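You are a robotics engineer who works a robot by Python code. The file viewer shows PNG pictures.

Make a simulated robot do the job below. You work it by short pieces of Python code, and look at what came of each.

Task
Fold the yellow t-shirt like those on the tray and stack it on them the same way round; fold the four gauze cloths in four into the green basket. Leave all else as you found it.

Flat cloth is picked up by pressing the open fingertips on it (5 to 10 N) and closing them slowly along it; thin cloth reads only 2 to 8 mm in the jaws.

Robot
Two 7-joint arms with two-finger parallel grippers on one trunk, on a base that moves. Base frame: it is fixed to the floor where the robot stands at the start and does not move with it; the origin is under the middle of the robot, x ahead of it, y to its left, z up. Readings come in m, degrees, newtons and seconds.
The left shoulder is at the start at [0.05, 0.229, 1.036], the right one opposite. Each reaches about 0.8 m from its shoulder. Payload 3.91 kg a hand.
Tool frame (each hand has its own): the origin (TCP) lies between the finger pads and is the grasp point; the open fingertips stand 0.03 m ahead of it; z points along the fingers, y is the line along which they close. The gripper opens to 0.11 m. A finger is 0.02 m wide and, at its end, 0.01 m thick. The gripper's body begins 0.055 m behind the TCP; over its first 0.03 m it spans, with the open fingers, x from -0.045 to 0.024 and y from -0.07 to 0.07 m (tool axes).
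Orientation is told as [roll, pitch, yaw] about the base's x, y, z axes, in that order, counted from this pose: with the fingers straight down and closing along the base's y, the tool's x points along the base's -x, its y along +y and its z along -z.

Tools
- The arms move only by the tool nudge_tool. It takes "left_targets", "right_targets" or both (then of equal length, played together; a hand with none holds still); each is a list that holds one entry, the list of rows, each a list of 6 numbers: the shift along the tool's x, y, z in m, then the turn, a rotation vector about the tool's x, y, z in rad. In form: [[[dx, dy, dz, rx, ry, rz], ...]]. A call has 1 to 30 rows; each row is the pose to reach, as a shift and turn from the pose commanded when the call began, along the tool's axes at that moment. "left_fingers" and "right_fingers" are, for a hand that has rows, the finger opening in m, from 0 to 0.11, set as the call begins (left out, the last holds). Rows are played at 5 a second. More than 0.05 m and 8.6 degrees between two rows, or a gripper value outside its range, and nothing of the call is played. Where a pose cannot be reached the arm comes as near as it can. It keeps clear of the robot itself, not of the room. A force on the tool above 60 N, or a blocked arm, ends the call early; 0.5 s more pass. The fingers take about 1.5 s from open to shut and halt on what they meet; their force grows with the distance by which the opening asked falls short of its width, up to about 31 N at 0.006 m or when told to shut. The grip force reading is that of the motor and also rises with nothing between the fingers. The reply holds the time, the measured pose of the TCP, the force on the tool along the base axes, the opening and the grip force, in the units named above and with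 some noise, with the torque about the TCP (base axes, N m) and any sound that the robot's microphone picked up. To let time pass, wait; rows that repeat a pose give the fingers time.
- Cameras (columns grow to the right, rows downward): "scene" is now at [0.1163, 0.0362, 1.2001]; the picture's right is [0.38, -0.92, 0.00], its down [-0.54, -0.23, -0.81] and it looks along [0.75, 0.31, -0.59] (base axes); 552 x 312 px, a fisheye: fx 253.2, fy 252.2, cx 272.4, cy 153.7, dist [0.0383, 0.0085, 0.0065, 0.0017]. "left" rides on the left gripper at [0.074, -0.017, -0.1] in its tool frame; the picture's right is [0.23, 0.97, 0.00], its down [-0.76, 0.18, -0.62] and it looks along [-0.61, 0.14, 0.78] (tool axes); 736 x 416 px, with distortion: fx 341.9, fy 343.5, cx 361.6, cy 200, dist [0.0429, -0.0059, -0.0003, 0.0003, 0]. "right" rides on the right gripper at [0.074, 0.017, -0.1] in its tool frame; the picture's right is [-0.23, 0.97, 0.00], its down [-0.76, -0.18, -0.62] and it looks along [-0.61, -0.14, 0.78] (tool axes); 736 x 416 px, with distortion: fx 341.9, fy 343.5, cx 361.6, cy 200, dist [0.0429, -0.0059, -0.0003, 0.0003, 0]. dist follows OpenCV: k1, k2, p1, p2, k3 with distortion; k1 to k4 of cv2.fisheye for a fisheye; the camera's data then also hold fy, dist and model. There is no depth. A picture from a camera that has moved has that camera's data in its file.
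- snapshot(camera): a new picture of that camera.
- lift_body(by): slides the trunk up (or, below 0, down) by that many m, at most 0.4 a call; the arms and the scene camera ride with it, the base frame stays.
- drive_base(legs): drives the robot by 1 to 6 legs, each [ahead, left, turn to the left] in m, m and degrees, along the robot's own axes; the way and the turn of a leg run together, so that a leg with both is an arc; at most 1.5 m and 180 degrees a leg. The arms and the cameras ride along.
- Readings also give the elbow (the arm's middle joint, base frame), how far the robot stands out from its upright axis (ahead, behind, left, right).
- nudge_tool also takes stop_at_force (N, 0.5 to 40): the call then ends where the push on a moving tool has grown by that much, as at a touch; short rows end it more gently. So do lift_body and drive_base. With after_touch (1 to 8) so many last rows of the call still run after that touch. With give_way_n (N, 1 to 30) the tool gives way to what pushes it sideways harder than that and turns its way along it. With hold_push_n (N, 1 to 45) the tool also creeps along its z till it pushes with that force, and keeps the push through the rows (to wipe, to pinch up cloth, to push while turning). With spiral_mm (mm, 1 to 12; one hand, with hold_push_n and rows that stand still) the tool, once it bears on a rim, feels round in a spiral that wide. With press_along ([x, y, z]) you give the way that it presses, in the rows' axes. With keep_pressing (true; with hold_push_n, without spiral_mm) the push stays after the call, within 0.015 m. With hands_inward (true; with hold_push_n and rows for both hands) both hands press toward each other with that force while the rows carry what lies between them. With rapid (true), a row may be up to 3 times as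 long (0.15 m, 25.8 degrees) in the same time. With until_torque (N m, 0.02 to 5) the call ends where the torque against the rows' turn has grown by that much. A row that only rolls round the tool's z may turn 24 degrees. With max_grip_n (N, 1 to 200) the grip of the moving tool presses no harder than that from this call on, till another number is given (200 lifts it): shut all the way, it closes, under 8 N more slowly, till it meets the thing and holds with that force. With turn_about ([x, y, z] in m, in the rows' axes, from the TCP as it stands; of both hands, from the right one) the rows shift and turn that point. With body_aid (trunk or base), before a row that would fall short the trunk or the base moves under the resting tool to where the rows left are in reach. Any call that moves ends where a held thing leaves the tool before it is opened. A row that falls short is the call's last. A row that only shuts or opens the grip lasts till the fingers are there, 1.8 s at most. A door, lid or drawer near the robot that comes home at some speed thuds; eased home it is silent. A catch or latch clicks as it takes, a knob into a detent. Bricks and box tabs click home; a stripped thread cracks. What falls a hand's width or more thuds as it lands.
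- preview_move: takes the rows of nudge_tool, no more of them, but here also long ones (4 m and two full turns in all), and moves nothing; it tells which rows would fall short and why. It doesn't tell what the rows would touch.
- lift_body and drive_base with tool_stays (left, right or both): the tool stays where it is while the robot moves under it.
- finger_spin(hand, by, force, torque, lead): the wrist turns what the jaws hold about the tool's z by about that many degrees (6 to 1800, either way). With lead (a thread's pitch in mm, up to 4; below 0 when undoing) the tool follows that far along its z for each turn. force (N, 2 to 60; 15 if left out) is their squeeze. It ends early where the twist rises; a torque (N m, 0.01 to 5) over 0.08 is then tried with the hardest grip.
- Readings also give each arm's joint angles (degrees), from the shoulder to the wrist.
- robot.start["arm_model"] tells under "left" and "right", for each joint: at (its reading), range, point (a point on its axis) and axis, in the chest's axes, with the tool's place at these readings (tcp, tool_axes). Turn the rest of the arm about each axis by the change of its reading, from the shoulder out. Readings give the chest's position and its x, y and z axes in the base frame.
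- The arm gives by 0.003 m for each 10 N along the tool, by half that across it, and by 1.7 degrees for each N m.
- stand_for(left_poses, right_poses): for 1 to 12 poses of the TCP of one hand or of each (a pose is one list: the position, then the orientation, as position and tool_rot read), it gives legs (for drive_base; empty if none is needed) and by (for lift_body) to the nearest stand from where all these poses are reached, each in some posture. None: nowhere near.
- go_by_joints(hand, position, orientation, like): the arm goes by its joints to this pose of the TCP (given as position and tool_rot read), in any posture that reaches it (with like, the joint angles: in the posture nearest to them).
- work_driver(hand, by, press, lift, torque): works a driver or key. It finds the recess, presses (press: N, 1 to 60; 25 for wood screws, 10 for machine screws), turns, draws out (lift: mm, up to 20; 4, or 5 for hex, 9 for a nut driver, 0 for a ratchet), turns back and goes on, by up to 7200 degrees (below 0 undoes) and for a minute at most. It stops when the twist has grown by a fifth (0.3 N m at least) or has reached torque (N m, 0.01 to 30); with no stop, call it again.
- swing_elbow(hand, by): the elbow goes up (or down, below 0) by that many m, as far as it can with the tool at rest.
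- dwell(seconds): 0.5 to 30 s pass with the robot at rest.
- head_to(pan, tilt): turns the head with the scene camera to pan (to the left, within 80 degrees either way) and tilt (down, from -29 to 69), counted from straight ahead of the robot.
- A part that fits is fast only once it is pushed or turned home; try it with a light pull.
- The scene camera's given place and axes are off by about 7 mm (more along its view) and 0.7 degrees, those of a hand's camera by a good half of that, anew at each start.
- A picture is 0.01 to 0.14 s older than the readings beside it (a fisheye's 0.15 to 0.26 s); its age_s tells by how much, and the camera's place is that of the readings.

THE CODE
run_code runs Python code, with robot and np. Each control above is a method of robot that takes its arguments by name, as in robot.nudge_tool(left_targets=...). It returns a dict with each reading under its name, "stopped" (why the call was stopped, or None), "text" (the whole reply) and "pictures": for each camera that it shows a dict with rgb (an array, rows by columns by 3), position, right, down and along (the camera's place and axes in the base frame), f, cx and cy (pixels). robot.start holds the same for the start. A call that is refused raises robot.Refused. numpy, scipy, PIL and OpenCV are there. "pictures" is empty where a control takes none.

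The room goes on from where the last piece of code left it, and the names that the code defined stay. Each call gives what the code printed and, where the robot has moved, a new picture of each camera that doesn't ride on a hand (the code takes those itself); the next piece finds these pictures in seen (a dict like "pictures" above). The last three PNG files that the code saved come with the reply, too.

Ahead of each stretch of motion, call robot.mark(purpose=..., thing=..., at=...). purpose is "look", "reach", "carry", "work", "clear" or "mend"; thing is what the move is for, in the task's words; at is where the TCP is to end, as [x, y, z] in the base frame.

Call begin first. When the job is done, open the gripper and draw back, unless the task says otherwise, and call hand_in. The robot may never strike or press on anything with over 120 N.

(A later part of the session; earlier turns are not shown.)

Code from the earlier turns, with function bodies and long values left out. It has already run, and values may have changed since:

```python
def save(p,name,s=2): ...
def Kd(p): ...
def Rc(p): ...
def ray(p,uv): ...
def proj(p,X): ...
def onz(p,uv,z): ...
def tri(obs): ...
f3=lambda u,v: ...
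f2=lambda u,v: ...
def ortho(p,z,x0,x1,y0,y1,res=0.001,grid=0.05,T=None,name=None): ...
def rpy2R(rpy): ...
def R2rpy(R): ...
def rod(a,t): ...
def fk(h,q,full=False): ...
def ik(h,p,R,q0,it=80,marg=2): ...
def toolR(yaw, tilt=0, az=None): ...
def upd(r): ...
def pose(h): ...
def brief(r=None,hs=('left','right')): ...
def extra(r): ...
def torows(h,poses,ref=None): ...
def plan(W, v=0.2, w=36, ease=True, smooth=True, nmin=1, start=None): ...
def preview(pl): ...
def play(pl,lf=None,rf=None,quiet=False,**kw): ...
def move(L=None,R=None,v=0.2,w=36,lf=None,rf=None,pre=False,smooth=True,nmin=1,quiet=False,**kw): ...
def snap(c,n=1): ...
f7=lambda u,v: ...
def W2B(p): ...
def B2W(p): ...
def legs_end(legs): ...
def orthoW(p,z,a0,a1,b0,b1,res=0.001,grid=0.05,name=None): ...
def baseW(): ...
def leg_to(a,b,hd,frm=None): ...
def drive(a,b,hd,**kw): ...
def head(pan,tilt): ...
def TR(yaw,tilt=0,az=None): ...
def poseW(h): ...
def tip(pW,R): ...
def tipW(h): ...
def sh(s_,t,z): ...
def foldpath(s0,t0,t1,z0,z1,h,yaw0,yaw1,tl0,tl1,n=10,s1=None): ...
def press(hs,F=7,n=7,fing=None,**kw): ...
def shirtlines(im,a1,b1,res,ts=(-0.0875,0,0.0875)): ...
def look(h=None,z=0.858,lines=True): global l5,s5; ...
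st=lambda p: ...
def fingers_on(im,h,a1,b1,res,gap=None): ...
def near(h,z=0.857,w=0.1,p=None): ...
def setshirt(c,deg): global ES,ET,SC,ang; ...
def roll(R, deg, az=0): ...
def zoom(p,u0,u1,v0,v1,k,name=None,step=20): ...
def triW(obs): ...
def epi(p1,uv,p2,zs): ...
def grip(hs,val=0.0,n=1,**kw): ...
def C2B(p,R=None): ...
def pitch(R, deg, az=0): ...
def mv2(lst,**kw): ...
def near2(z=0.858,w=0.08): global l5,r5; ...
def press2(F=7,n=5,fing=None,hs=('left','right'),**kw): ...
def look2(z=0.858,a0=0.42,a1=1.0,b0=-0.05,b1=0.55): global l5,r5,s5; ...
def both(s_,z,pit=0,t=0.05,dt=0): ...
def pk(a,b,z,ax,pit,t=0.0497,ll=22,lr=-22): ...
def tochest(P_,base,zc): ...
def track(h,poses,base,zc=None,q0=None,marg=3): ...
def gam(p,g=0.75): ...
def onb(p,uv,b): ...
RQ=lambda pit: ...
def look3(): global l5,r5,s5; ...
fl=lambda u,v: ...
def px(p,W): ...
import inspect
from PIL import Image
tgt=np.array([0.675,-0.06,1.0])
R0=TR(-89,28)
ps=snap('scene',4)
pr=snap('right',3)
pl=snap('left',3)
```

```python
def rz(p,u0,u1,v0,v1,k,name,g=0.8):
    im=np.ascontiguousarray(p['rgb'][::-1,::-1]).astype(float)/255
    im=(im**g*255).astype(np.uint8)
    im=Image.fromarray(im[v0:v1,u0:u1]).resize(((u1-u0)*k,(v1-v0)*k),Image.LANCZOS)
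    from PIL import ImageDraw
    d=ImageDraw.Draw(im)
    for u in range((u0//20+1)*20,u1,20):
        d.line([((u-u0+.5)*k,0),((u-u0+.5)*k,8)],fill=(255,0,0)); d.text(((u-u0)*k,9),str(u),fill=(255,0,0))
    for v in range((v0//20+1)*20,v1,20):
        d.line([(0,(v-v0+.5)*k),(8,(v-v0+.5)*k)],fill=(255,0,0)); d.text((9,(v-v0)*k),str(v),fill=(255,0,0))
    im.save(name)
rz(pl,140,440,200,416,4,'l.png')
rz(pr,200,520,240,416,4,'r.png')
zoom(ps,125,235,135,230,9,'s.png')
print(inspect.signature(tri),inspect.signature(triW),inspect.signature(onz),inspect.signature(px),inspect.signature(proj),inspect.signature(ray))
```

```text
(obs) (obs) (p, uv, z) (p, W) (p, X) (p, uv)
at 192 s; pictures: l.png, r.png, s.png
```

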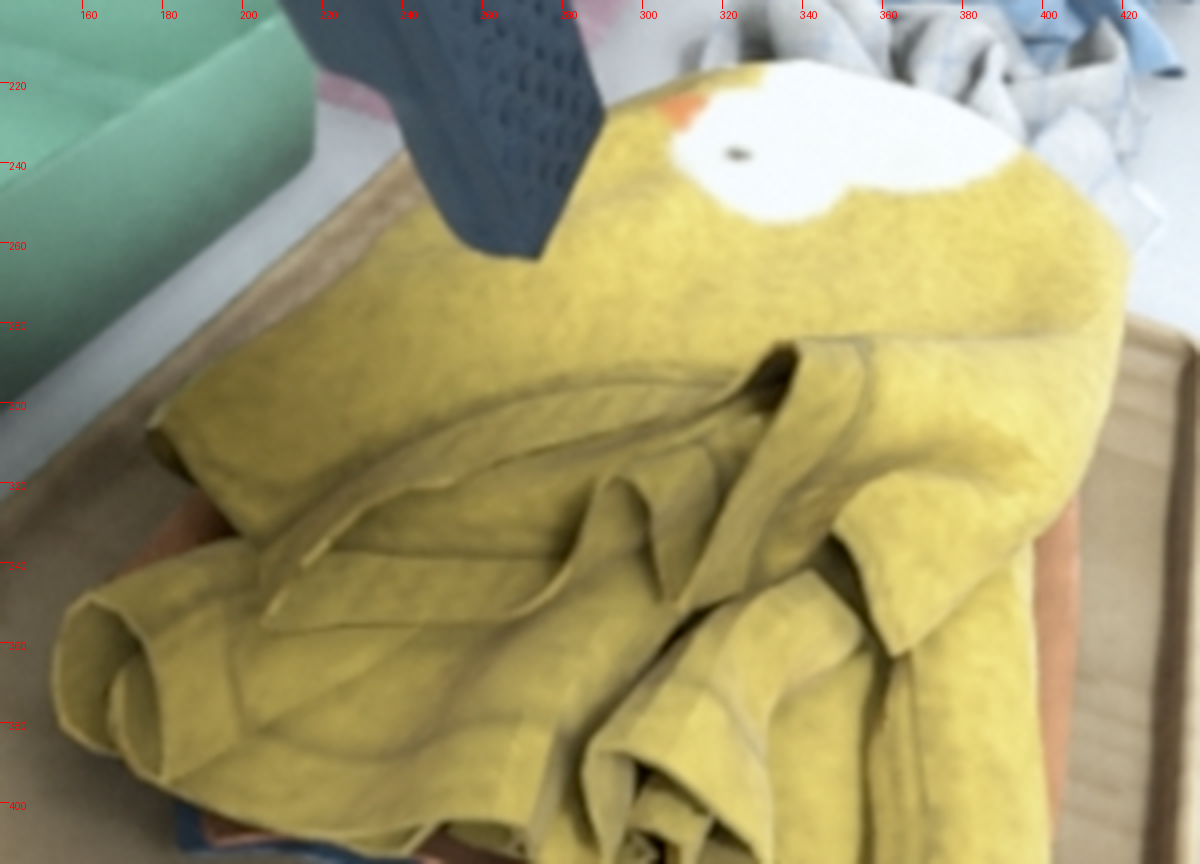

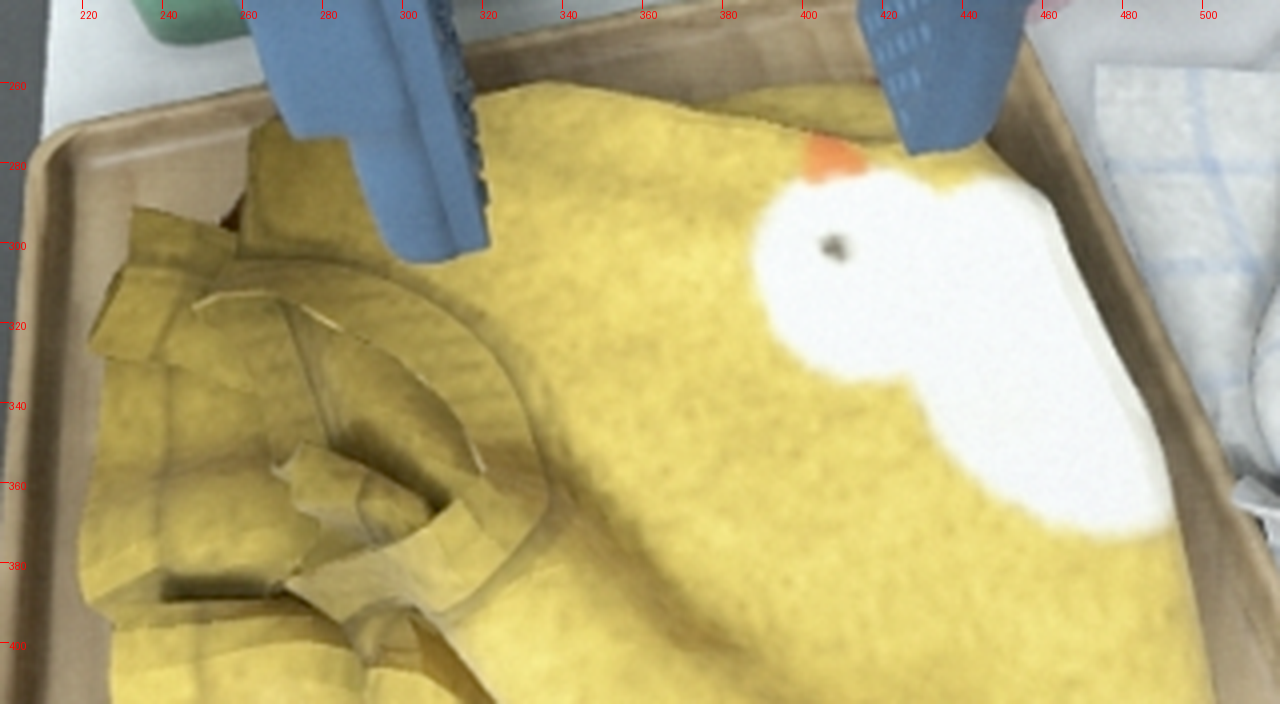

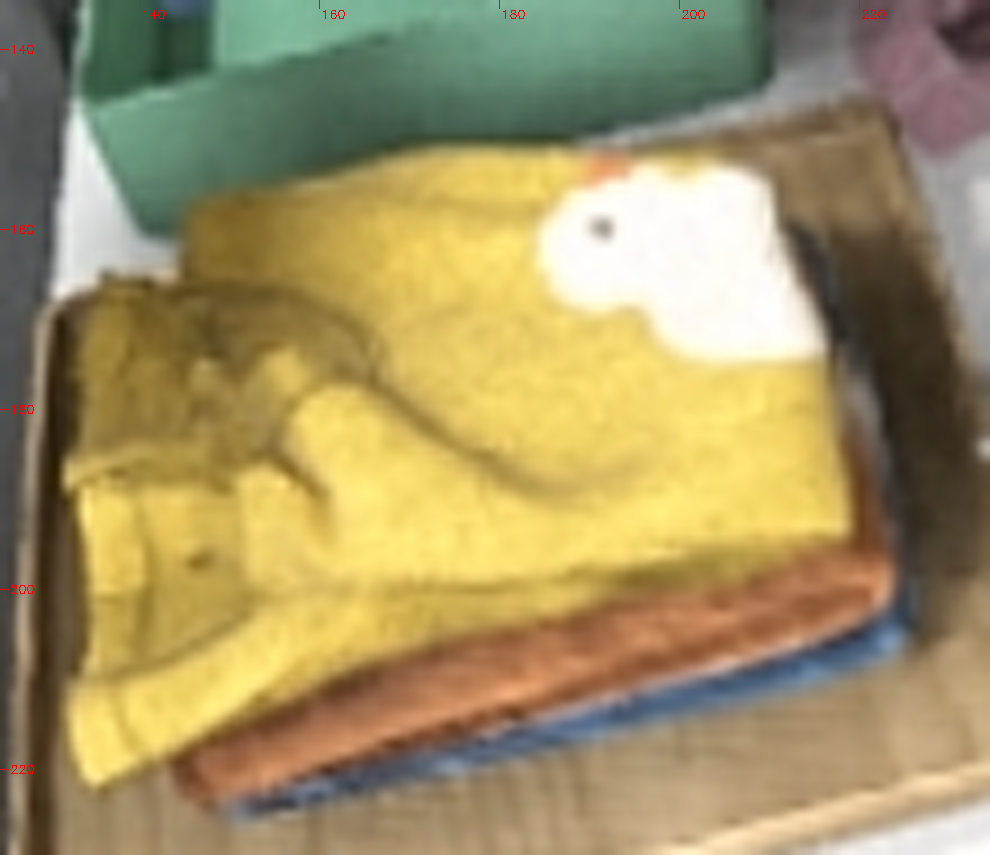

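```python
def rot(uv): return (735-uv[0],415-uv[1])
pts={'near sh corner':[(pl,rot((364,362))),(ps,(152.5,200))],
     'near sh ridge':[(pl,rot((348,328))),(ps,(152,186.5)),(pr,rot((288,400)))],
     'collar ridge':[(pl,rot((339,285))),(pr,rot((316,366)))],
     'collar near end':[(pl,rot((309,352))),(pr,rot((270,386)))],
     'collar far end':[(pl,rot((204,357))),(pr,rot((247,317)))],
     'eye':[(pl,rot((324,237.5))),(pr,rot((408,301))),(ps,(191.3,160))],
     'far sh corner':[(pl,rot((177,306))),(pr,rot((262,273))),(ps,(145.5,158.5))],
     'hem ridge':[(pl,rot((289,386))),(pr,rot((226,397))),(ps,(133.5,188.5))],
     'hem far roll':[(pl,rot((162,347))),(pr,rot((232,291)))],
     }
for k,o in pts.items(): print(k,triW(o))
```

```text
near sh corner (array([ 0.635 , -0.1767,  0.9156]), [0.0006, 0.0006])
near sh ridge (array([ 0.6525, -0.1816,  0.936 ]), [0.0003, 0.0011, 0.0012])
collar ridge (array([ 0.6665, -0.2017,  0.9512]), [0.0027, 0.0027])
collar near end (array([ 0.6701, -0.166 ,  0.9191]), [0.0027, 0.0027])
collar far end (array([ 0.7316, -0.1456,  0.9065]), [0.0039, 0.0039])
eye (array([ 0.7022, -0.2737,  0.9382]), [0.0032, 0.0036, 0.0005])
far sh corner (array([ 0.7621, -0.1612,  0.9236]), [0.0048, 0.0057, 0.0009])
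hem ridge (array([ 0.6703, -0.1366,  0.9237]), [0.0033, 0.0043, 0.0014])
hem far roll (array([ 0.7527, -0.1357,  0.9167]), [0.004, 0.004])
at 192 s; pictures: none, as the robot has not moved
```

```python
g=np.array([0.646,-0.186,0.921])
robot.mark(purpose='mend',thing='yellow t-shirt',at=list(W2B(g+[0,0.01,0.03])))
R0=TR(-89,22)
move(L=[tip([0.652,-0.14,0.985],R0),tip([0.646,-0.174,0.951],R0)],v=0.15,lf=0.036)
pl=snap('left',2); pr=snap('right',2); ps=snap('scene',2)
rz(pl,180,560,120,416,3,'l.png'); rz(pr,200,520,240,416,4,'r.png'); zoom(ps,110,235,120,230,8,'s.png')
```

```text
> left joints allow a turn about the tool's z of: [190.0, -170.0]
  left [0.5948, 0.0622, 0.9863] [-2.3, 9.9, -2.4] F [-0.5, 0.1, 0.3] gap 0.0357 0.0 q [98.4, 11.0, -99.1, 76.8, 106.1, -92.7, 25.0]
  t 195.2 base [0.2325, -0.2426, 37.2] chest [0.2334, -0.2411, 1.1555]
at 195 s; pictures: scene, l.png, r.png, s.png
```

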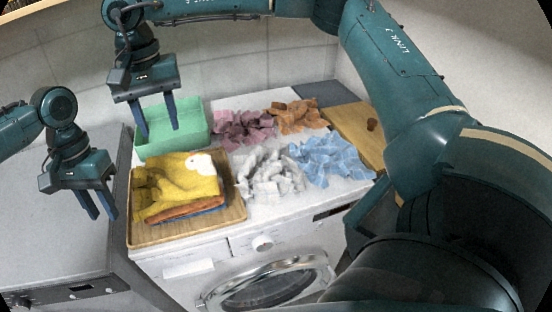

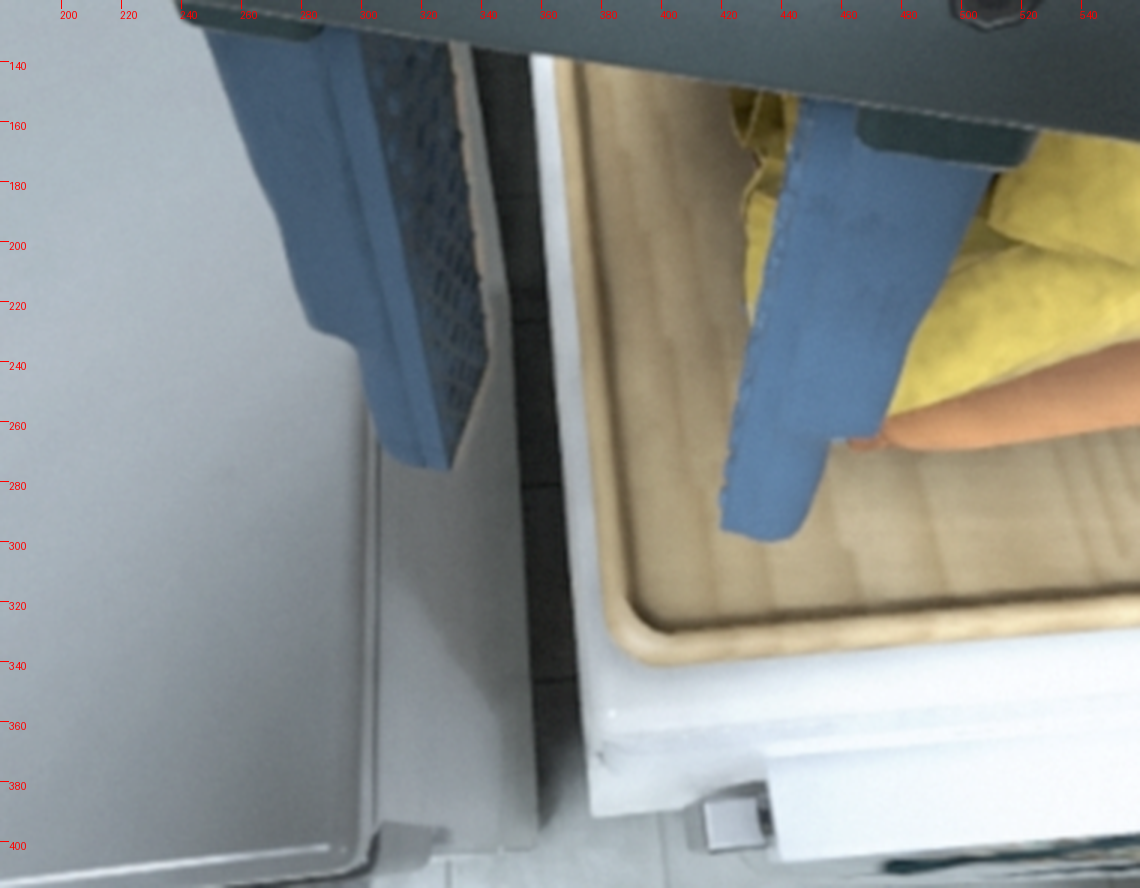

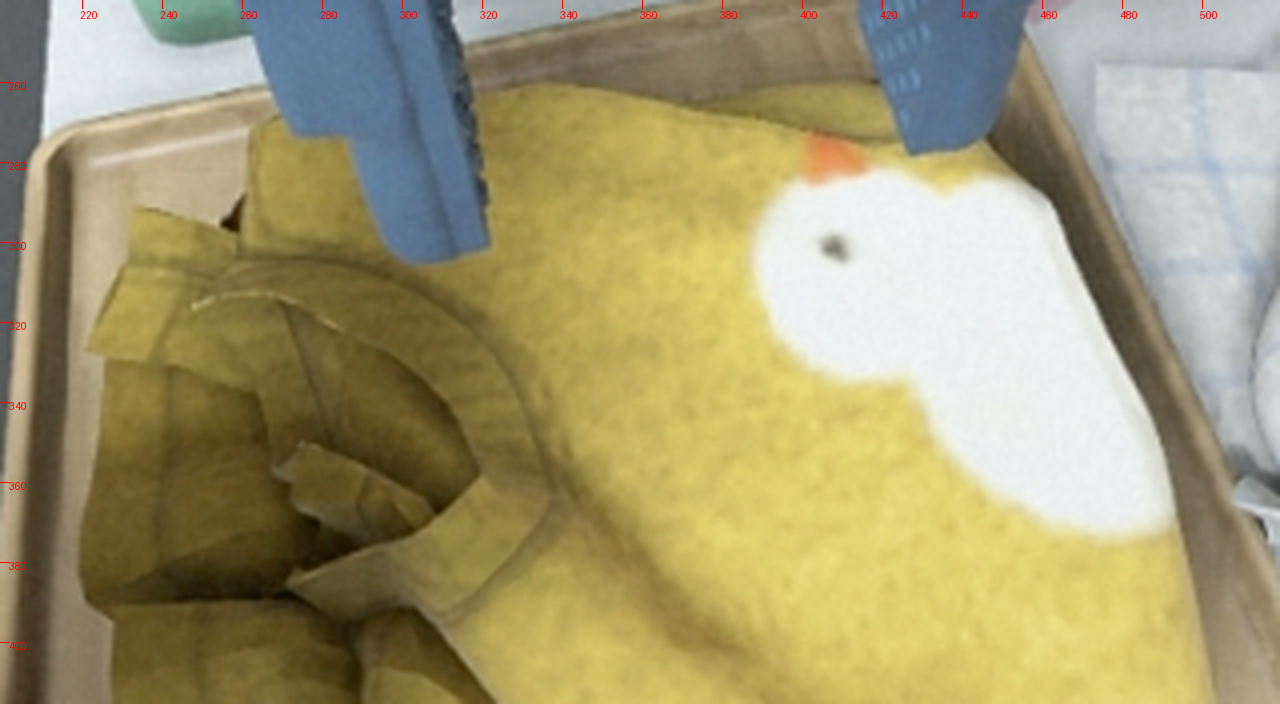

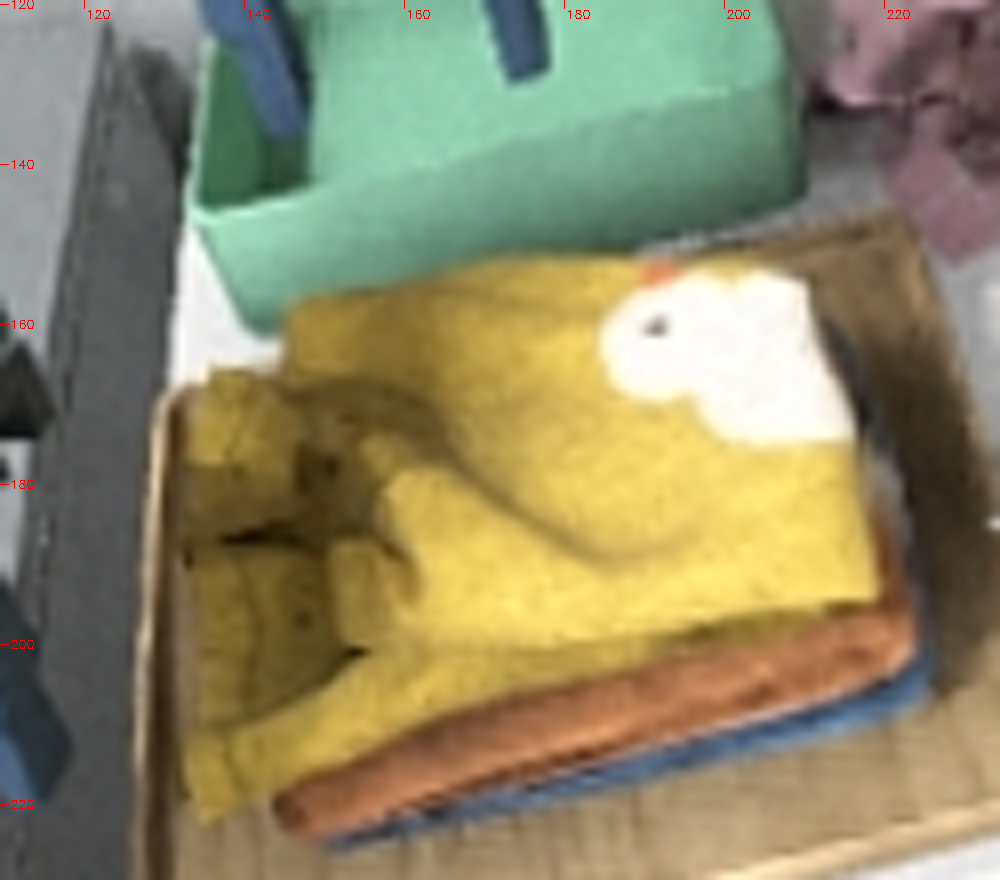

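```python
import types,dis,builtins
G=globals()
def names(co):
    s=set()
    for ins in dis.get_instructions(co):
        if ins.opname in('LOAD_GLOBAL','STORE_GLOBAL','LOAD_NAME'): s.add(ins.argval)
    for c in co.co_consts:
        if isinstance(c,types.CodeType): s|=names(c)
    return s
use={}
for k_,f_ in list(G.items()):
    if isinstance(f_,types.FunctionType) and f_.__globals__ is G:
        for n_ in names(f_.__code__):
            if n_ in G and not isinstance(G[n_],(types.ModuleType,)) :
                use.setdefault(n_,[]).append(k_)
for n_,v_ in sorted(use.items()):
    print(n_, type(G[n_]).__name__, v_ if not callable(G[n_]) else '')
print(R0)
print([k_ for k_,f_ in G.items() if isinstance(f_,types.FunctionType)])
```

```text
B2W function 
ES ndarray ['sh', 'st', 'setshirt']
ET ndarray ['sh', 'st', 'setshirt']
Kd function 
PSI float ['baseW', 'leg_to', 'TR', 'tochest']
PchipInterpolator type 
R0 ndarray ['rpy2R', 'R2rpy']
RL ndarray ['both']
RR ndarray ['both']
Rc function 
Rot type 
S dict ['upd', 'pose', 'brief', 'legs_end', 'baseW', 'leg_to', 'drive', 'press', 'fingers_on', 'grip', 'C2B', 'press2', 'track']
SC ndarray ['sh', 'st', 'setshirt']
Slerp type 
TR function 
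W2B function 
_M dict ['fk', 'ik']
ang float64 ['setshirt']
baseW function 
brief function 
cP float64 ['W2B', 'B2W']
extra function 
fingers_on function 
fk function 
ik function 
l5 dict ['look', 'near2', 'look2', 'look3']
leg_to function 
move function 
names function 
near function 
onz function 
ortho function 
orthoW function 
pitch function 
plan function 
play function 
pose function 
preview function 
proj function 
r5 dict ['near2', 'look2', 'look3']
ray function 
robot Robot ['extra', 'preview', 'play', 'snap', 'drive', 'head', 'press', 'grip', 'press2']
rod function 
rpy2R function 
s5 dict ['look', 'look2', 'look3']
sP float64 ['W2B', 'B2W']
save function 
sh function 
shirtlines function 
snap function 
tip function 
tipW function 
tochest function 
toolR function 
torows function 
tri function 
upd function 
zoom function 
[[ 0.8047  0.5049 -0.3123]
 [ 0.2766 -0.7843 -0.5553]
 [-0.5253  0.3605 -0.7708]]
['save', 'Kd', 'Rc', 'ray', 'proj', 'onz', 'tri', 'f3', 'f2', 'ortho', 'rpy2R', 'R2rpy', 'rod', 'fk', 'ik', 'toolR', 'upd', 'pose', 'brief', 'extra', 'torows', 'plan', 'preview', 'play', 'move', 'snap', 'f7', 'W2B', 'B2W', 'legs_end', 'orthoW', 'baseW', 'leg_to', 'drive', 'head', 'TR', 'poseW', 'tip', 'tipW', 'sh', 'foldpath', 'press', 'shirtlines', 'look', 'st', 'fingers_on', 'near', 'setshirt', 'roll', 'zoom', 'triW', 'epi', 'grip', 'C2B', 'pitch', 'both', 'mv2', 'near2', 'press2', 'look2', 'pk', 'tochest', 'track', 'gam', 'onb', 'RQ', 'look3', 'fl', 'px', 'fn', 'rz', 'rot', 'names']
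at 195 s; pictures: none, as the robot has not moved
```

```python
R0=np.diag([-1.,1.,-1.])
P_=pose('left'); print(P_)
pl=snap('left')
print('cam pred',P_[0]+P_[1]@np.array([0.074,-0.017,-0.1]), pl['position'], P_[1]@np.array([-0.61,0.14,0.78]), pl['along'])
print(tipW('left'),tipW('right'))
PROT={k_:G[k_] for k_ in list(use.keys())+['mv2','press','press2','grip','drive','head','roll','track','triW','px','pk','zoom','rz','rot'] if k_ not in('S','l5','r5','s5','ang','ES','ET','SC','RL','RR','names')}
def guard():
    bad=[k for k,v in PROT.items() if G[k] is not v]
    assert not bad, bad
_mark=robot.mark
def mark(purpose,thing,tW):
    guard()
    _mark(purpose=purpose,thing=thing,at=[float(x) for x in W2B(np.array(tW,float))])
guard()
Ra=TR(-89,22)
print(move(L=[tip([0.63,-0.14,0.99],TR(-60,12)),tip([0.646,-0.174,0.955],Ra)],v=0.15,lf=0.036,pre=True))
```

```text
(array([0.5948, 0.0622, 0.9863]), array([[-0.9842,  0.0349, -0.1733],
       [ 0.0413,  0.9986, -0.0329],
       [ 0.1719, -0.0395, -0.9843]]))
cam pred [0.5387 0.0516 1.0981] [0.5388 0.0511 1.0977] [ 0.4701  0.089  -0.8782] [ 0.4676  0.089  -0.8795]
[ 0.5857 -0.0914  0.9568] [ 0.6704 -0.2393  1.0506]
preview 12 rows: every row is in reach
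{'stopped': None, 'text': 'every row is in reach', 'every row is in reach': '', 'pictures': {}}
at 195 s; pictures: scene
```

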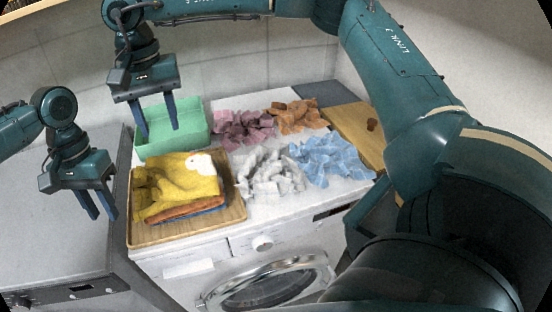

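```python
mark('mend','yellow t-shirt',[0.646,-0.175,0.949])
move(L=[tip([0.62,-0.135,0.972],TR(-58,13)),tip([0.646,-0.174,0.955],Ra)],v=0.15,lf=0.036)
pl=snap('left',2); pr=snap('right',2); ps=snap('scene',2)
rz(pl,180,560,120,416,3,'l.png'); rz(pr,200,520,240,416,4,'r.png'); zoom(ps,110,235,120,230,8,'s.png')
print(tipW('left'))
```

```text
> left joints allow a turn about the tool's z of: [120.0, -230.0]
  left [0.6663, 0.0078, 0.9835] [-0.1, -22.3, -74.0] F [-0.4, 0.0, 0.2] gap 0.0357 0.0 q [88.2, 8.5, -86.2, 69.8, 104.4, -78.6, -51.5]
  t 198.5 base [0.2325, -0.2426, 37.2] chest [0.2334, -0.241, 1.1545]
[ 0.6464 -0.174   0.9557]
at 199 s; pictures: scene, l.png, r.png, s.png
```

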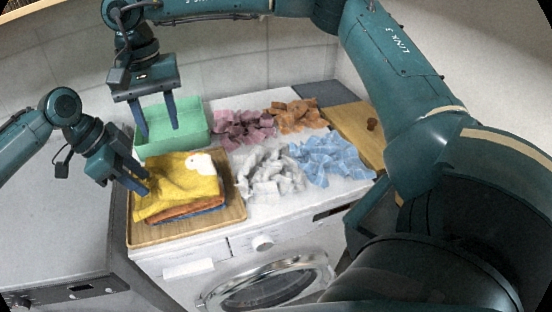

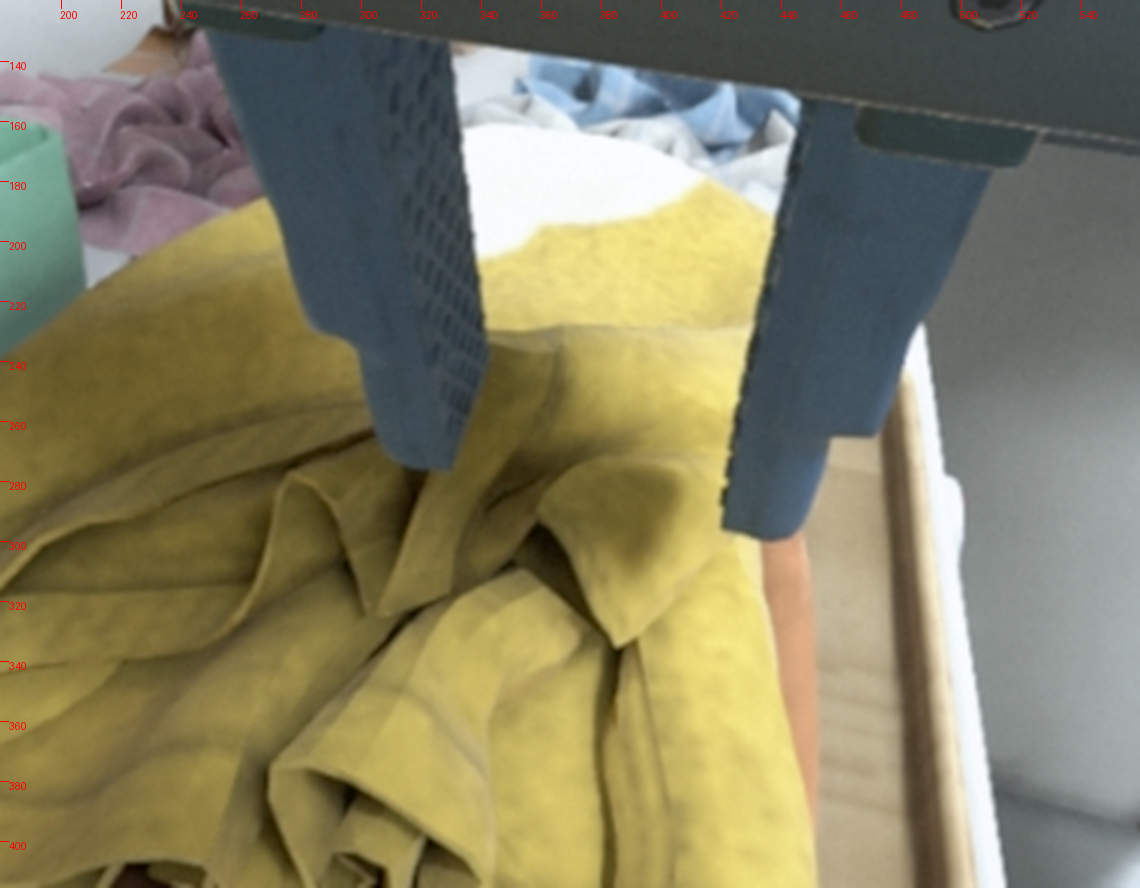

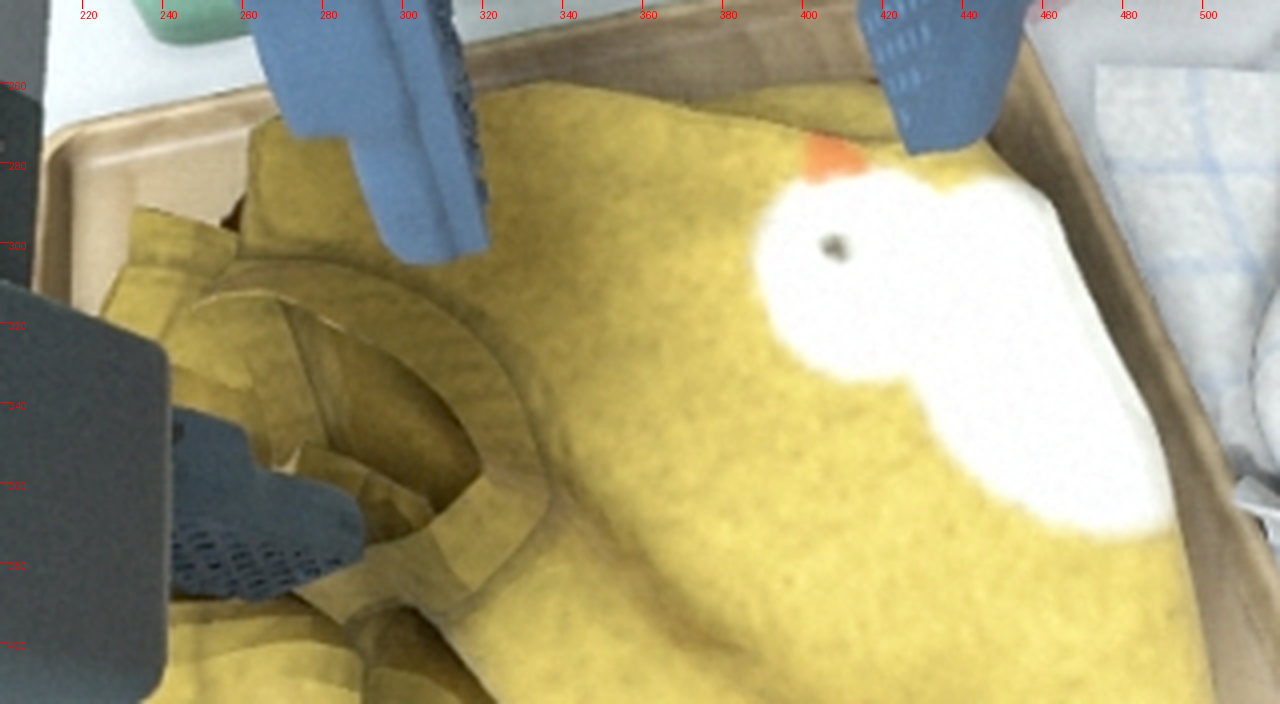

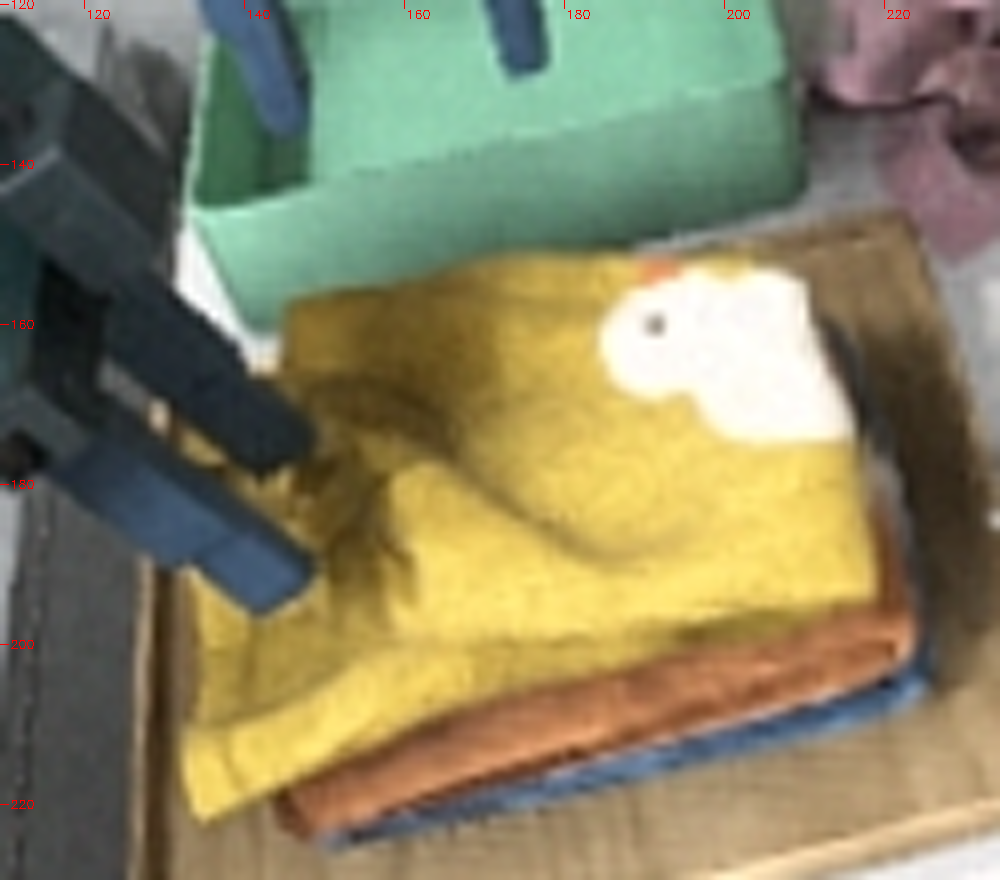

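```python
mark('mend','yellow t-shirt',[0.640,-0.176,0.949])
move(L=[tip([0.640,-0.187,0.922],Ra)],v=0.06)
grip('left',0.0,1,max_grip_n=12)
pl=snap('left',2); ps=snap('scene',2)
rz(pl,180,560,120,416,3,'l.png'); zoom(ps,110,235,120,230,8,'s.png')
print(tipW('left'))
```

```text
> left joints allow a turn about the tool's z of: [120.0, -230.0]
  left [0.6635, -0.0061, 0.9499] [-0.1, -22.2, -73.9] F [-0.3, 0.3, 0.4] gap 0.0357 0.0 q [85.5, 8.0, -88.9, 71.4, 102.6, -74.5, -50.3]
  t 199.9 base [0.2325, -0.2426, 37.2] chest [0.2335, -0.2408, 1.156]
  left tip [ 0.6402 -0.1869  0.9219] F [-0.4, -0.1, 0.2] gap 0.0038 12.9 t 201.9
[ 0.6402 -0.1869  0.9219]
at 202 s; pictures: scene, l.png, s.png
```

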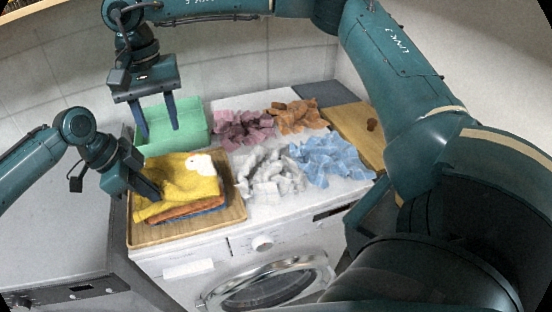

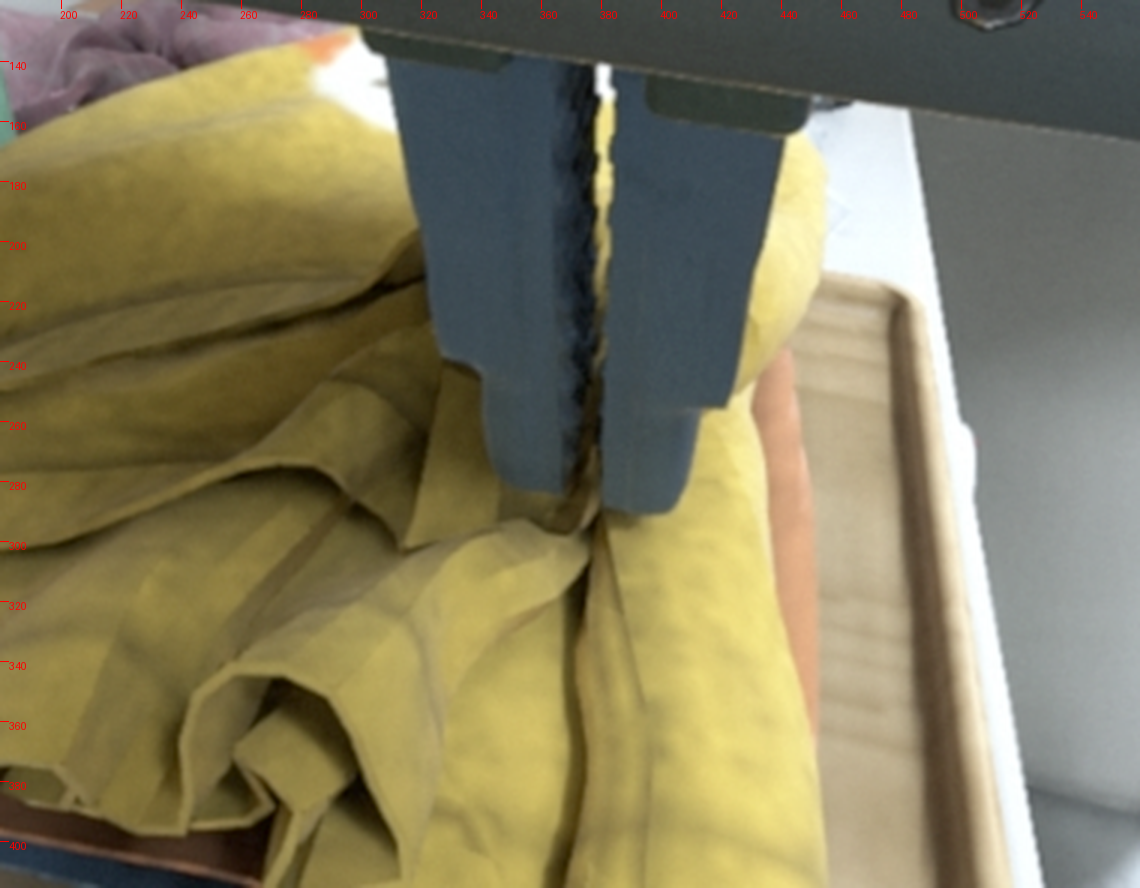

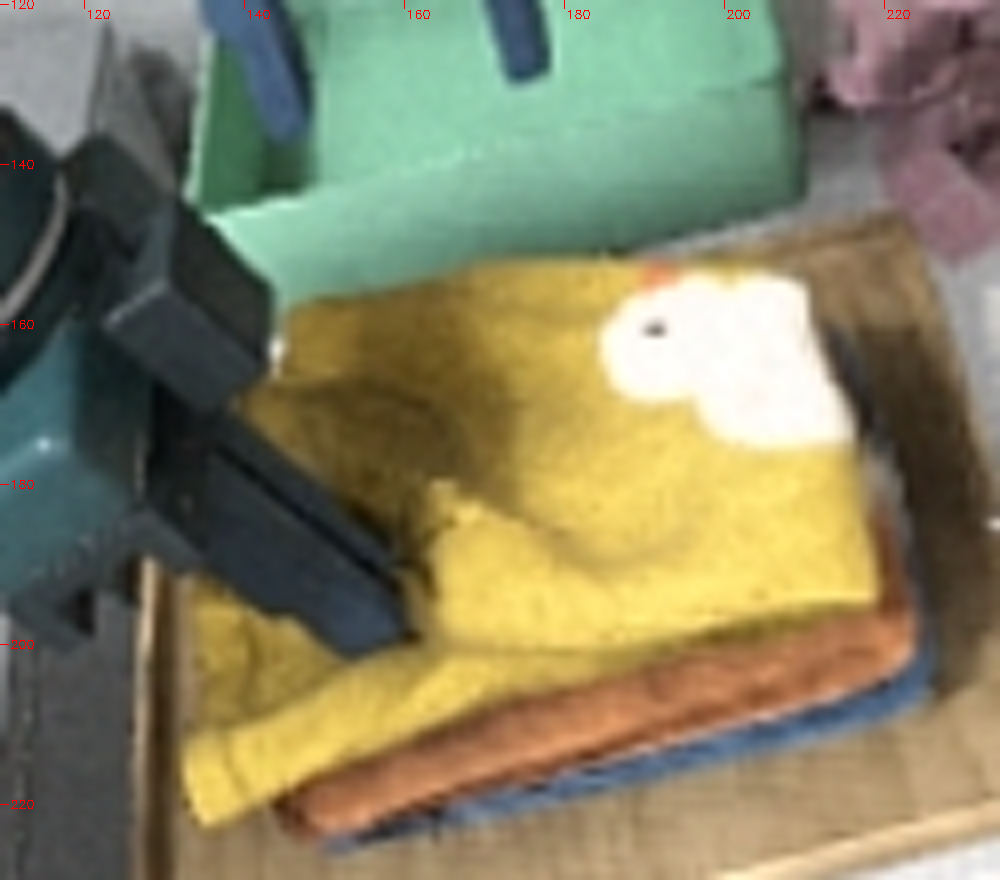

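```python
Rb=pitch(Ra,25,0)
mark('mend','yellow t-shirt',[0.600,-0.152,0.945])
move(L=[tip([0.628,-0.175,0.934],pitch(Ra,12,0)),tip([0.614,-0.163,0.921],Rb)],v=0.05,w=20,max_grip_n=200,lf=0.0)
pl=snap('left',2); ps=snap('scene',2); pr=snap('right',2)
rz(pl,120,560,120,416,3,'l.png'); zoom(ps,110,235,120,240,8,'s.png'); rz(pr,200,520,240,416,4,'r.png')
print(tipW('left'))
```

```text
> left joints allow a turn about the tool's z of: [140.0, -250.0]
  left [0.6212, 0.0078, 0.9467] [26.9, -20.3, -84.5] F [0.0, -0.1, 0.1] gap 0.0035 30.5 q [85.6, 25.9, -93.8, 103.8, 76.5, -53.0, -35.6]
  t 204.0 base [0.2325, -0.2426, 37.2] chest [0.2334, -0.241, 1.1554]
[ 0.6145 -0.1625  0.9216]
at 204 s; pictures: scene, l.png, s.png, r.png
```

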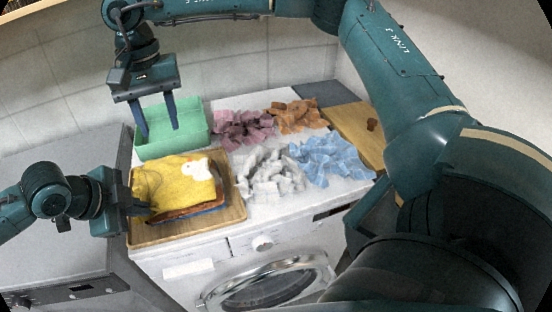

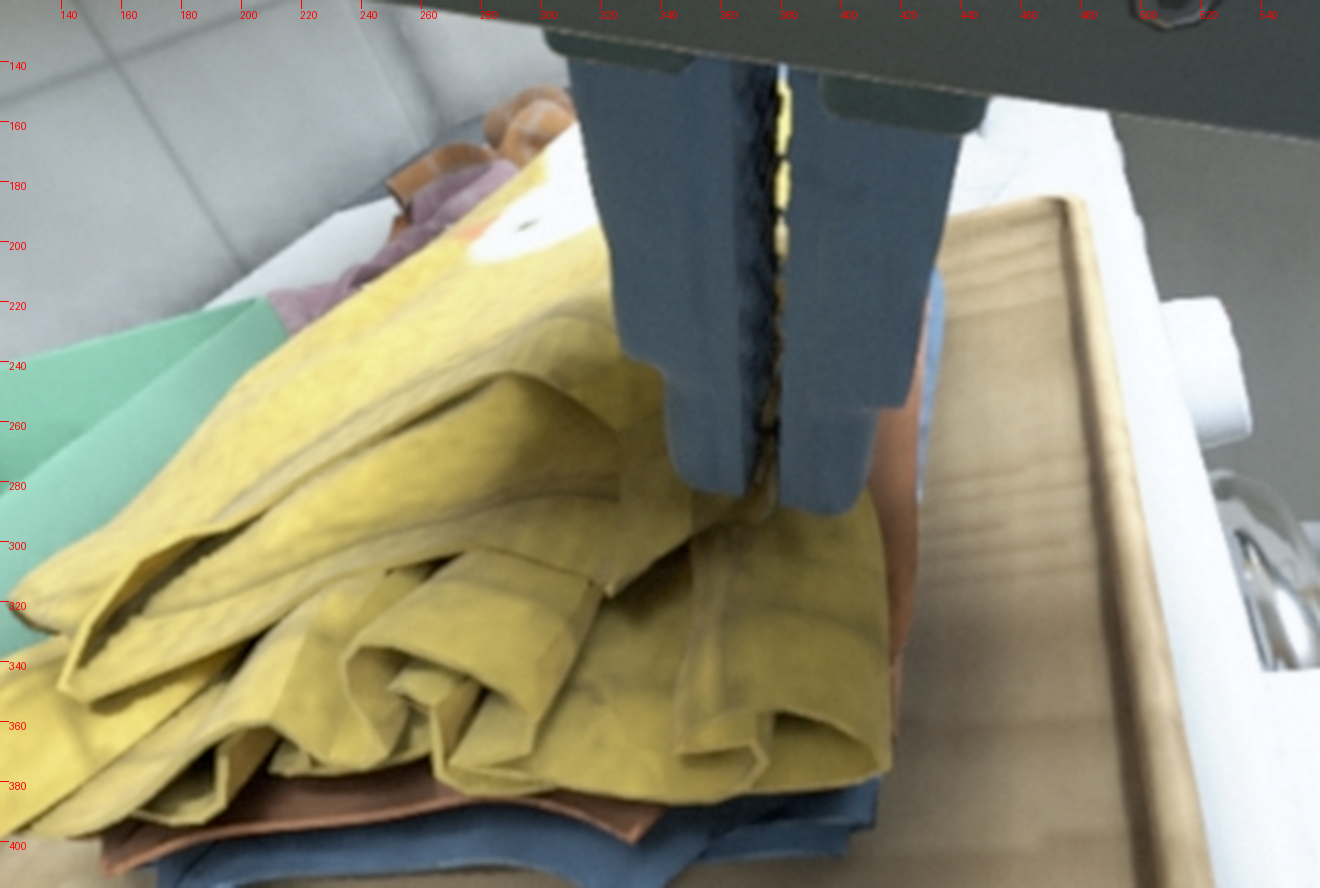

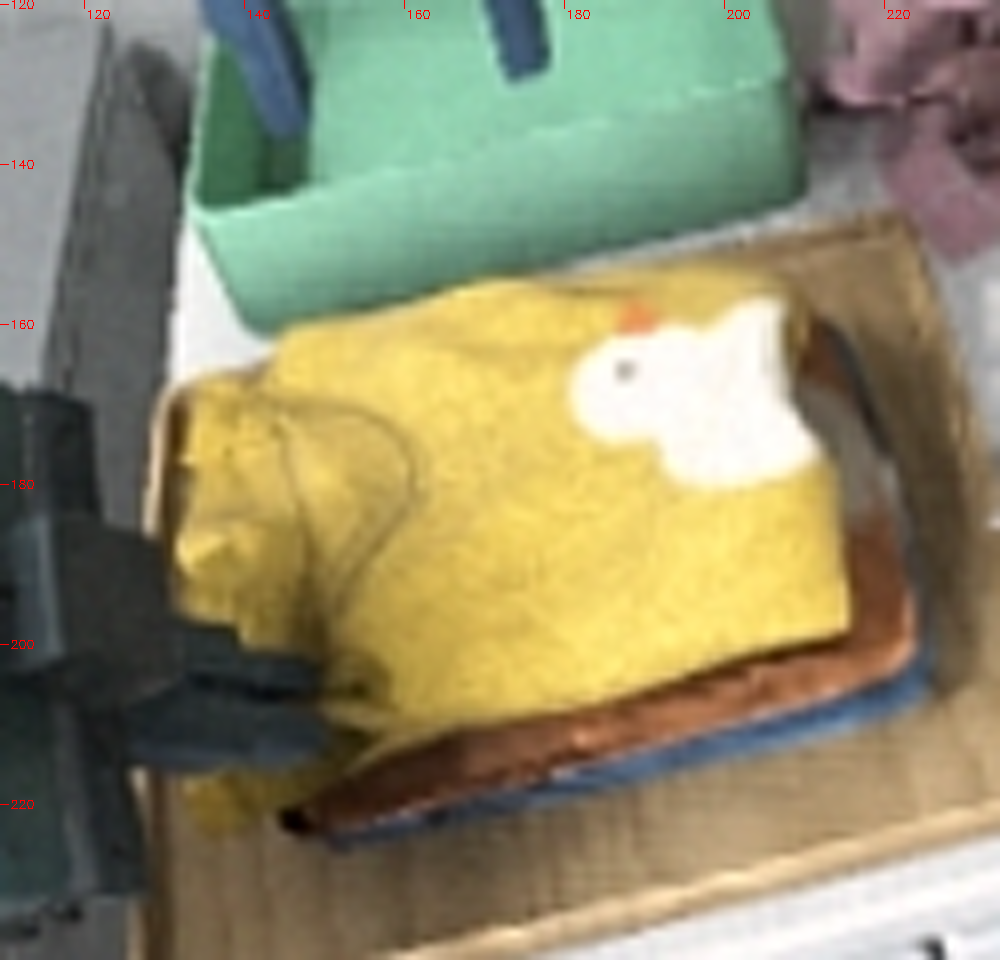

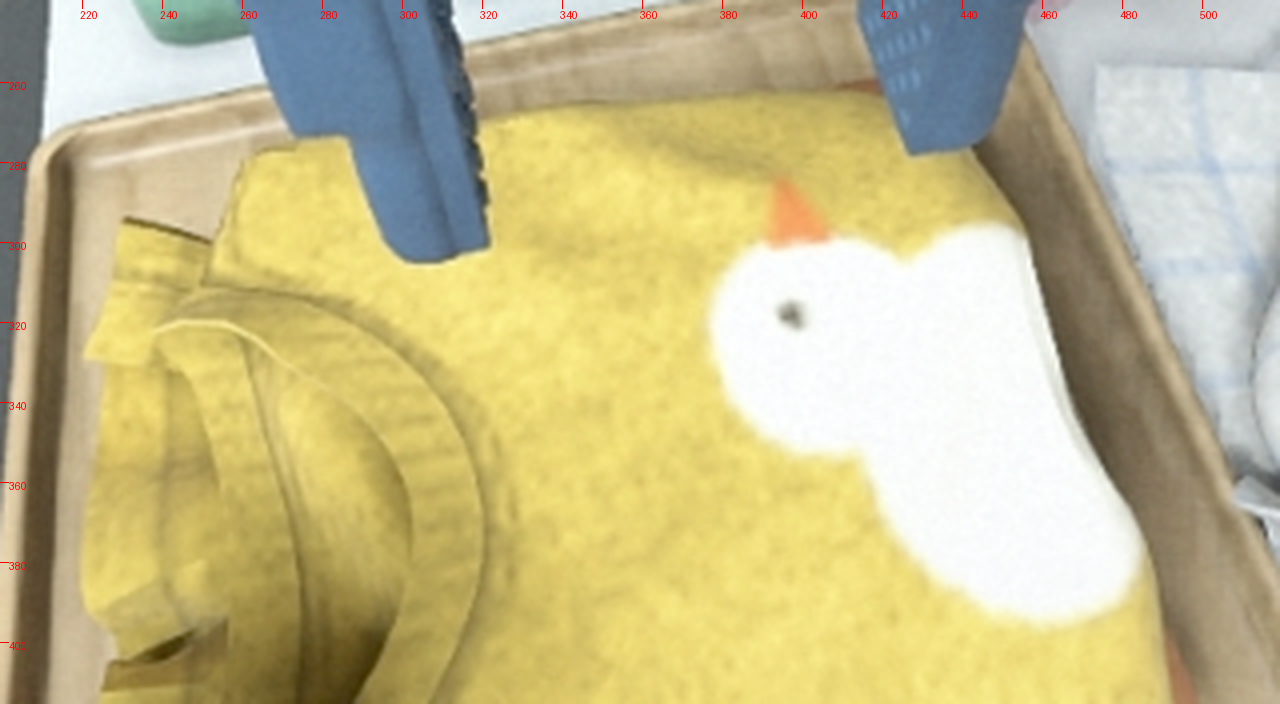

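```python
mark('clear','yellow t-shirt',[0.58,-0.14,1.0])
move(L=[tip([0.612,-0.163,0.917],Rb)],v=0.03,lf=0.016,nmin=3,quiet=True)
move(L=[tip([0.598,-0.163,0.920],Rb),tip([0.585,-0.16,0.94],Rb),tip([0.585,-0.14,0.975],pitch(Ra,12,0))],v=0.07)
pl=snap('left',2); ps=snap('scene',2); pr=snap('right',2)
rz(pl,40,560,120,416,2,'l.png'); zoom(ps,110,235,120,240,8,'s.png'); rz(pr,200,520,240,416,4,'r.png')
print(tipW('left'))
```

```text
> left joints allow a turn about the tool's z of: [140.0, -250.0]
  > left joints allow a turn about the tool's z of: [130.0, -250.0]
  left [0.592, 0.0231, 1.0028] [12.9, -21.9, -78.9] F [-0.1, -0.1, 0.1] gap 0.0165 0.1 q [91.2, 27.6, -87.9, 101.1, 96.7, -67.6, -41.1]
  t 206.7 base [0.2325, -0.2426, 37.2] chest [0.2333, -0.241, 1.1554]
[ 0.5842 -0.1402  0.9757]
at 207 s; pictures: scene, l.png, s.png, r.png
```

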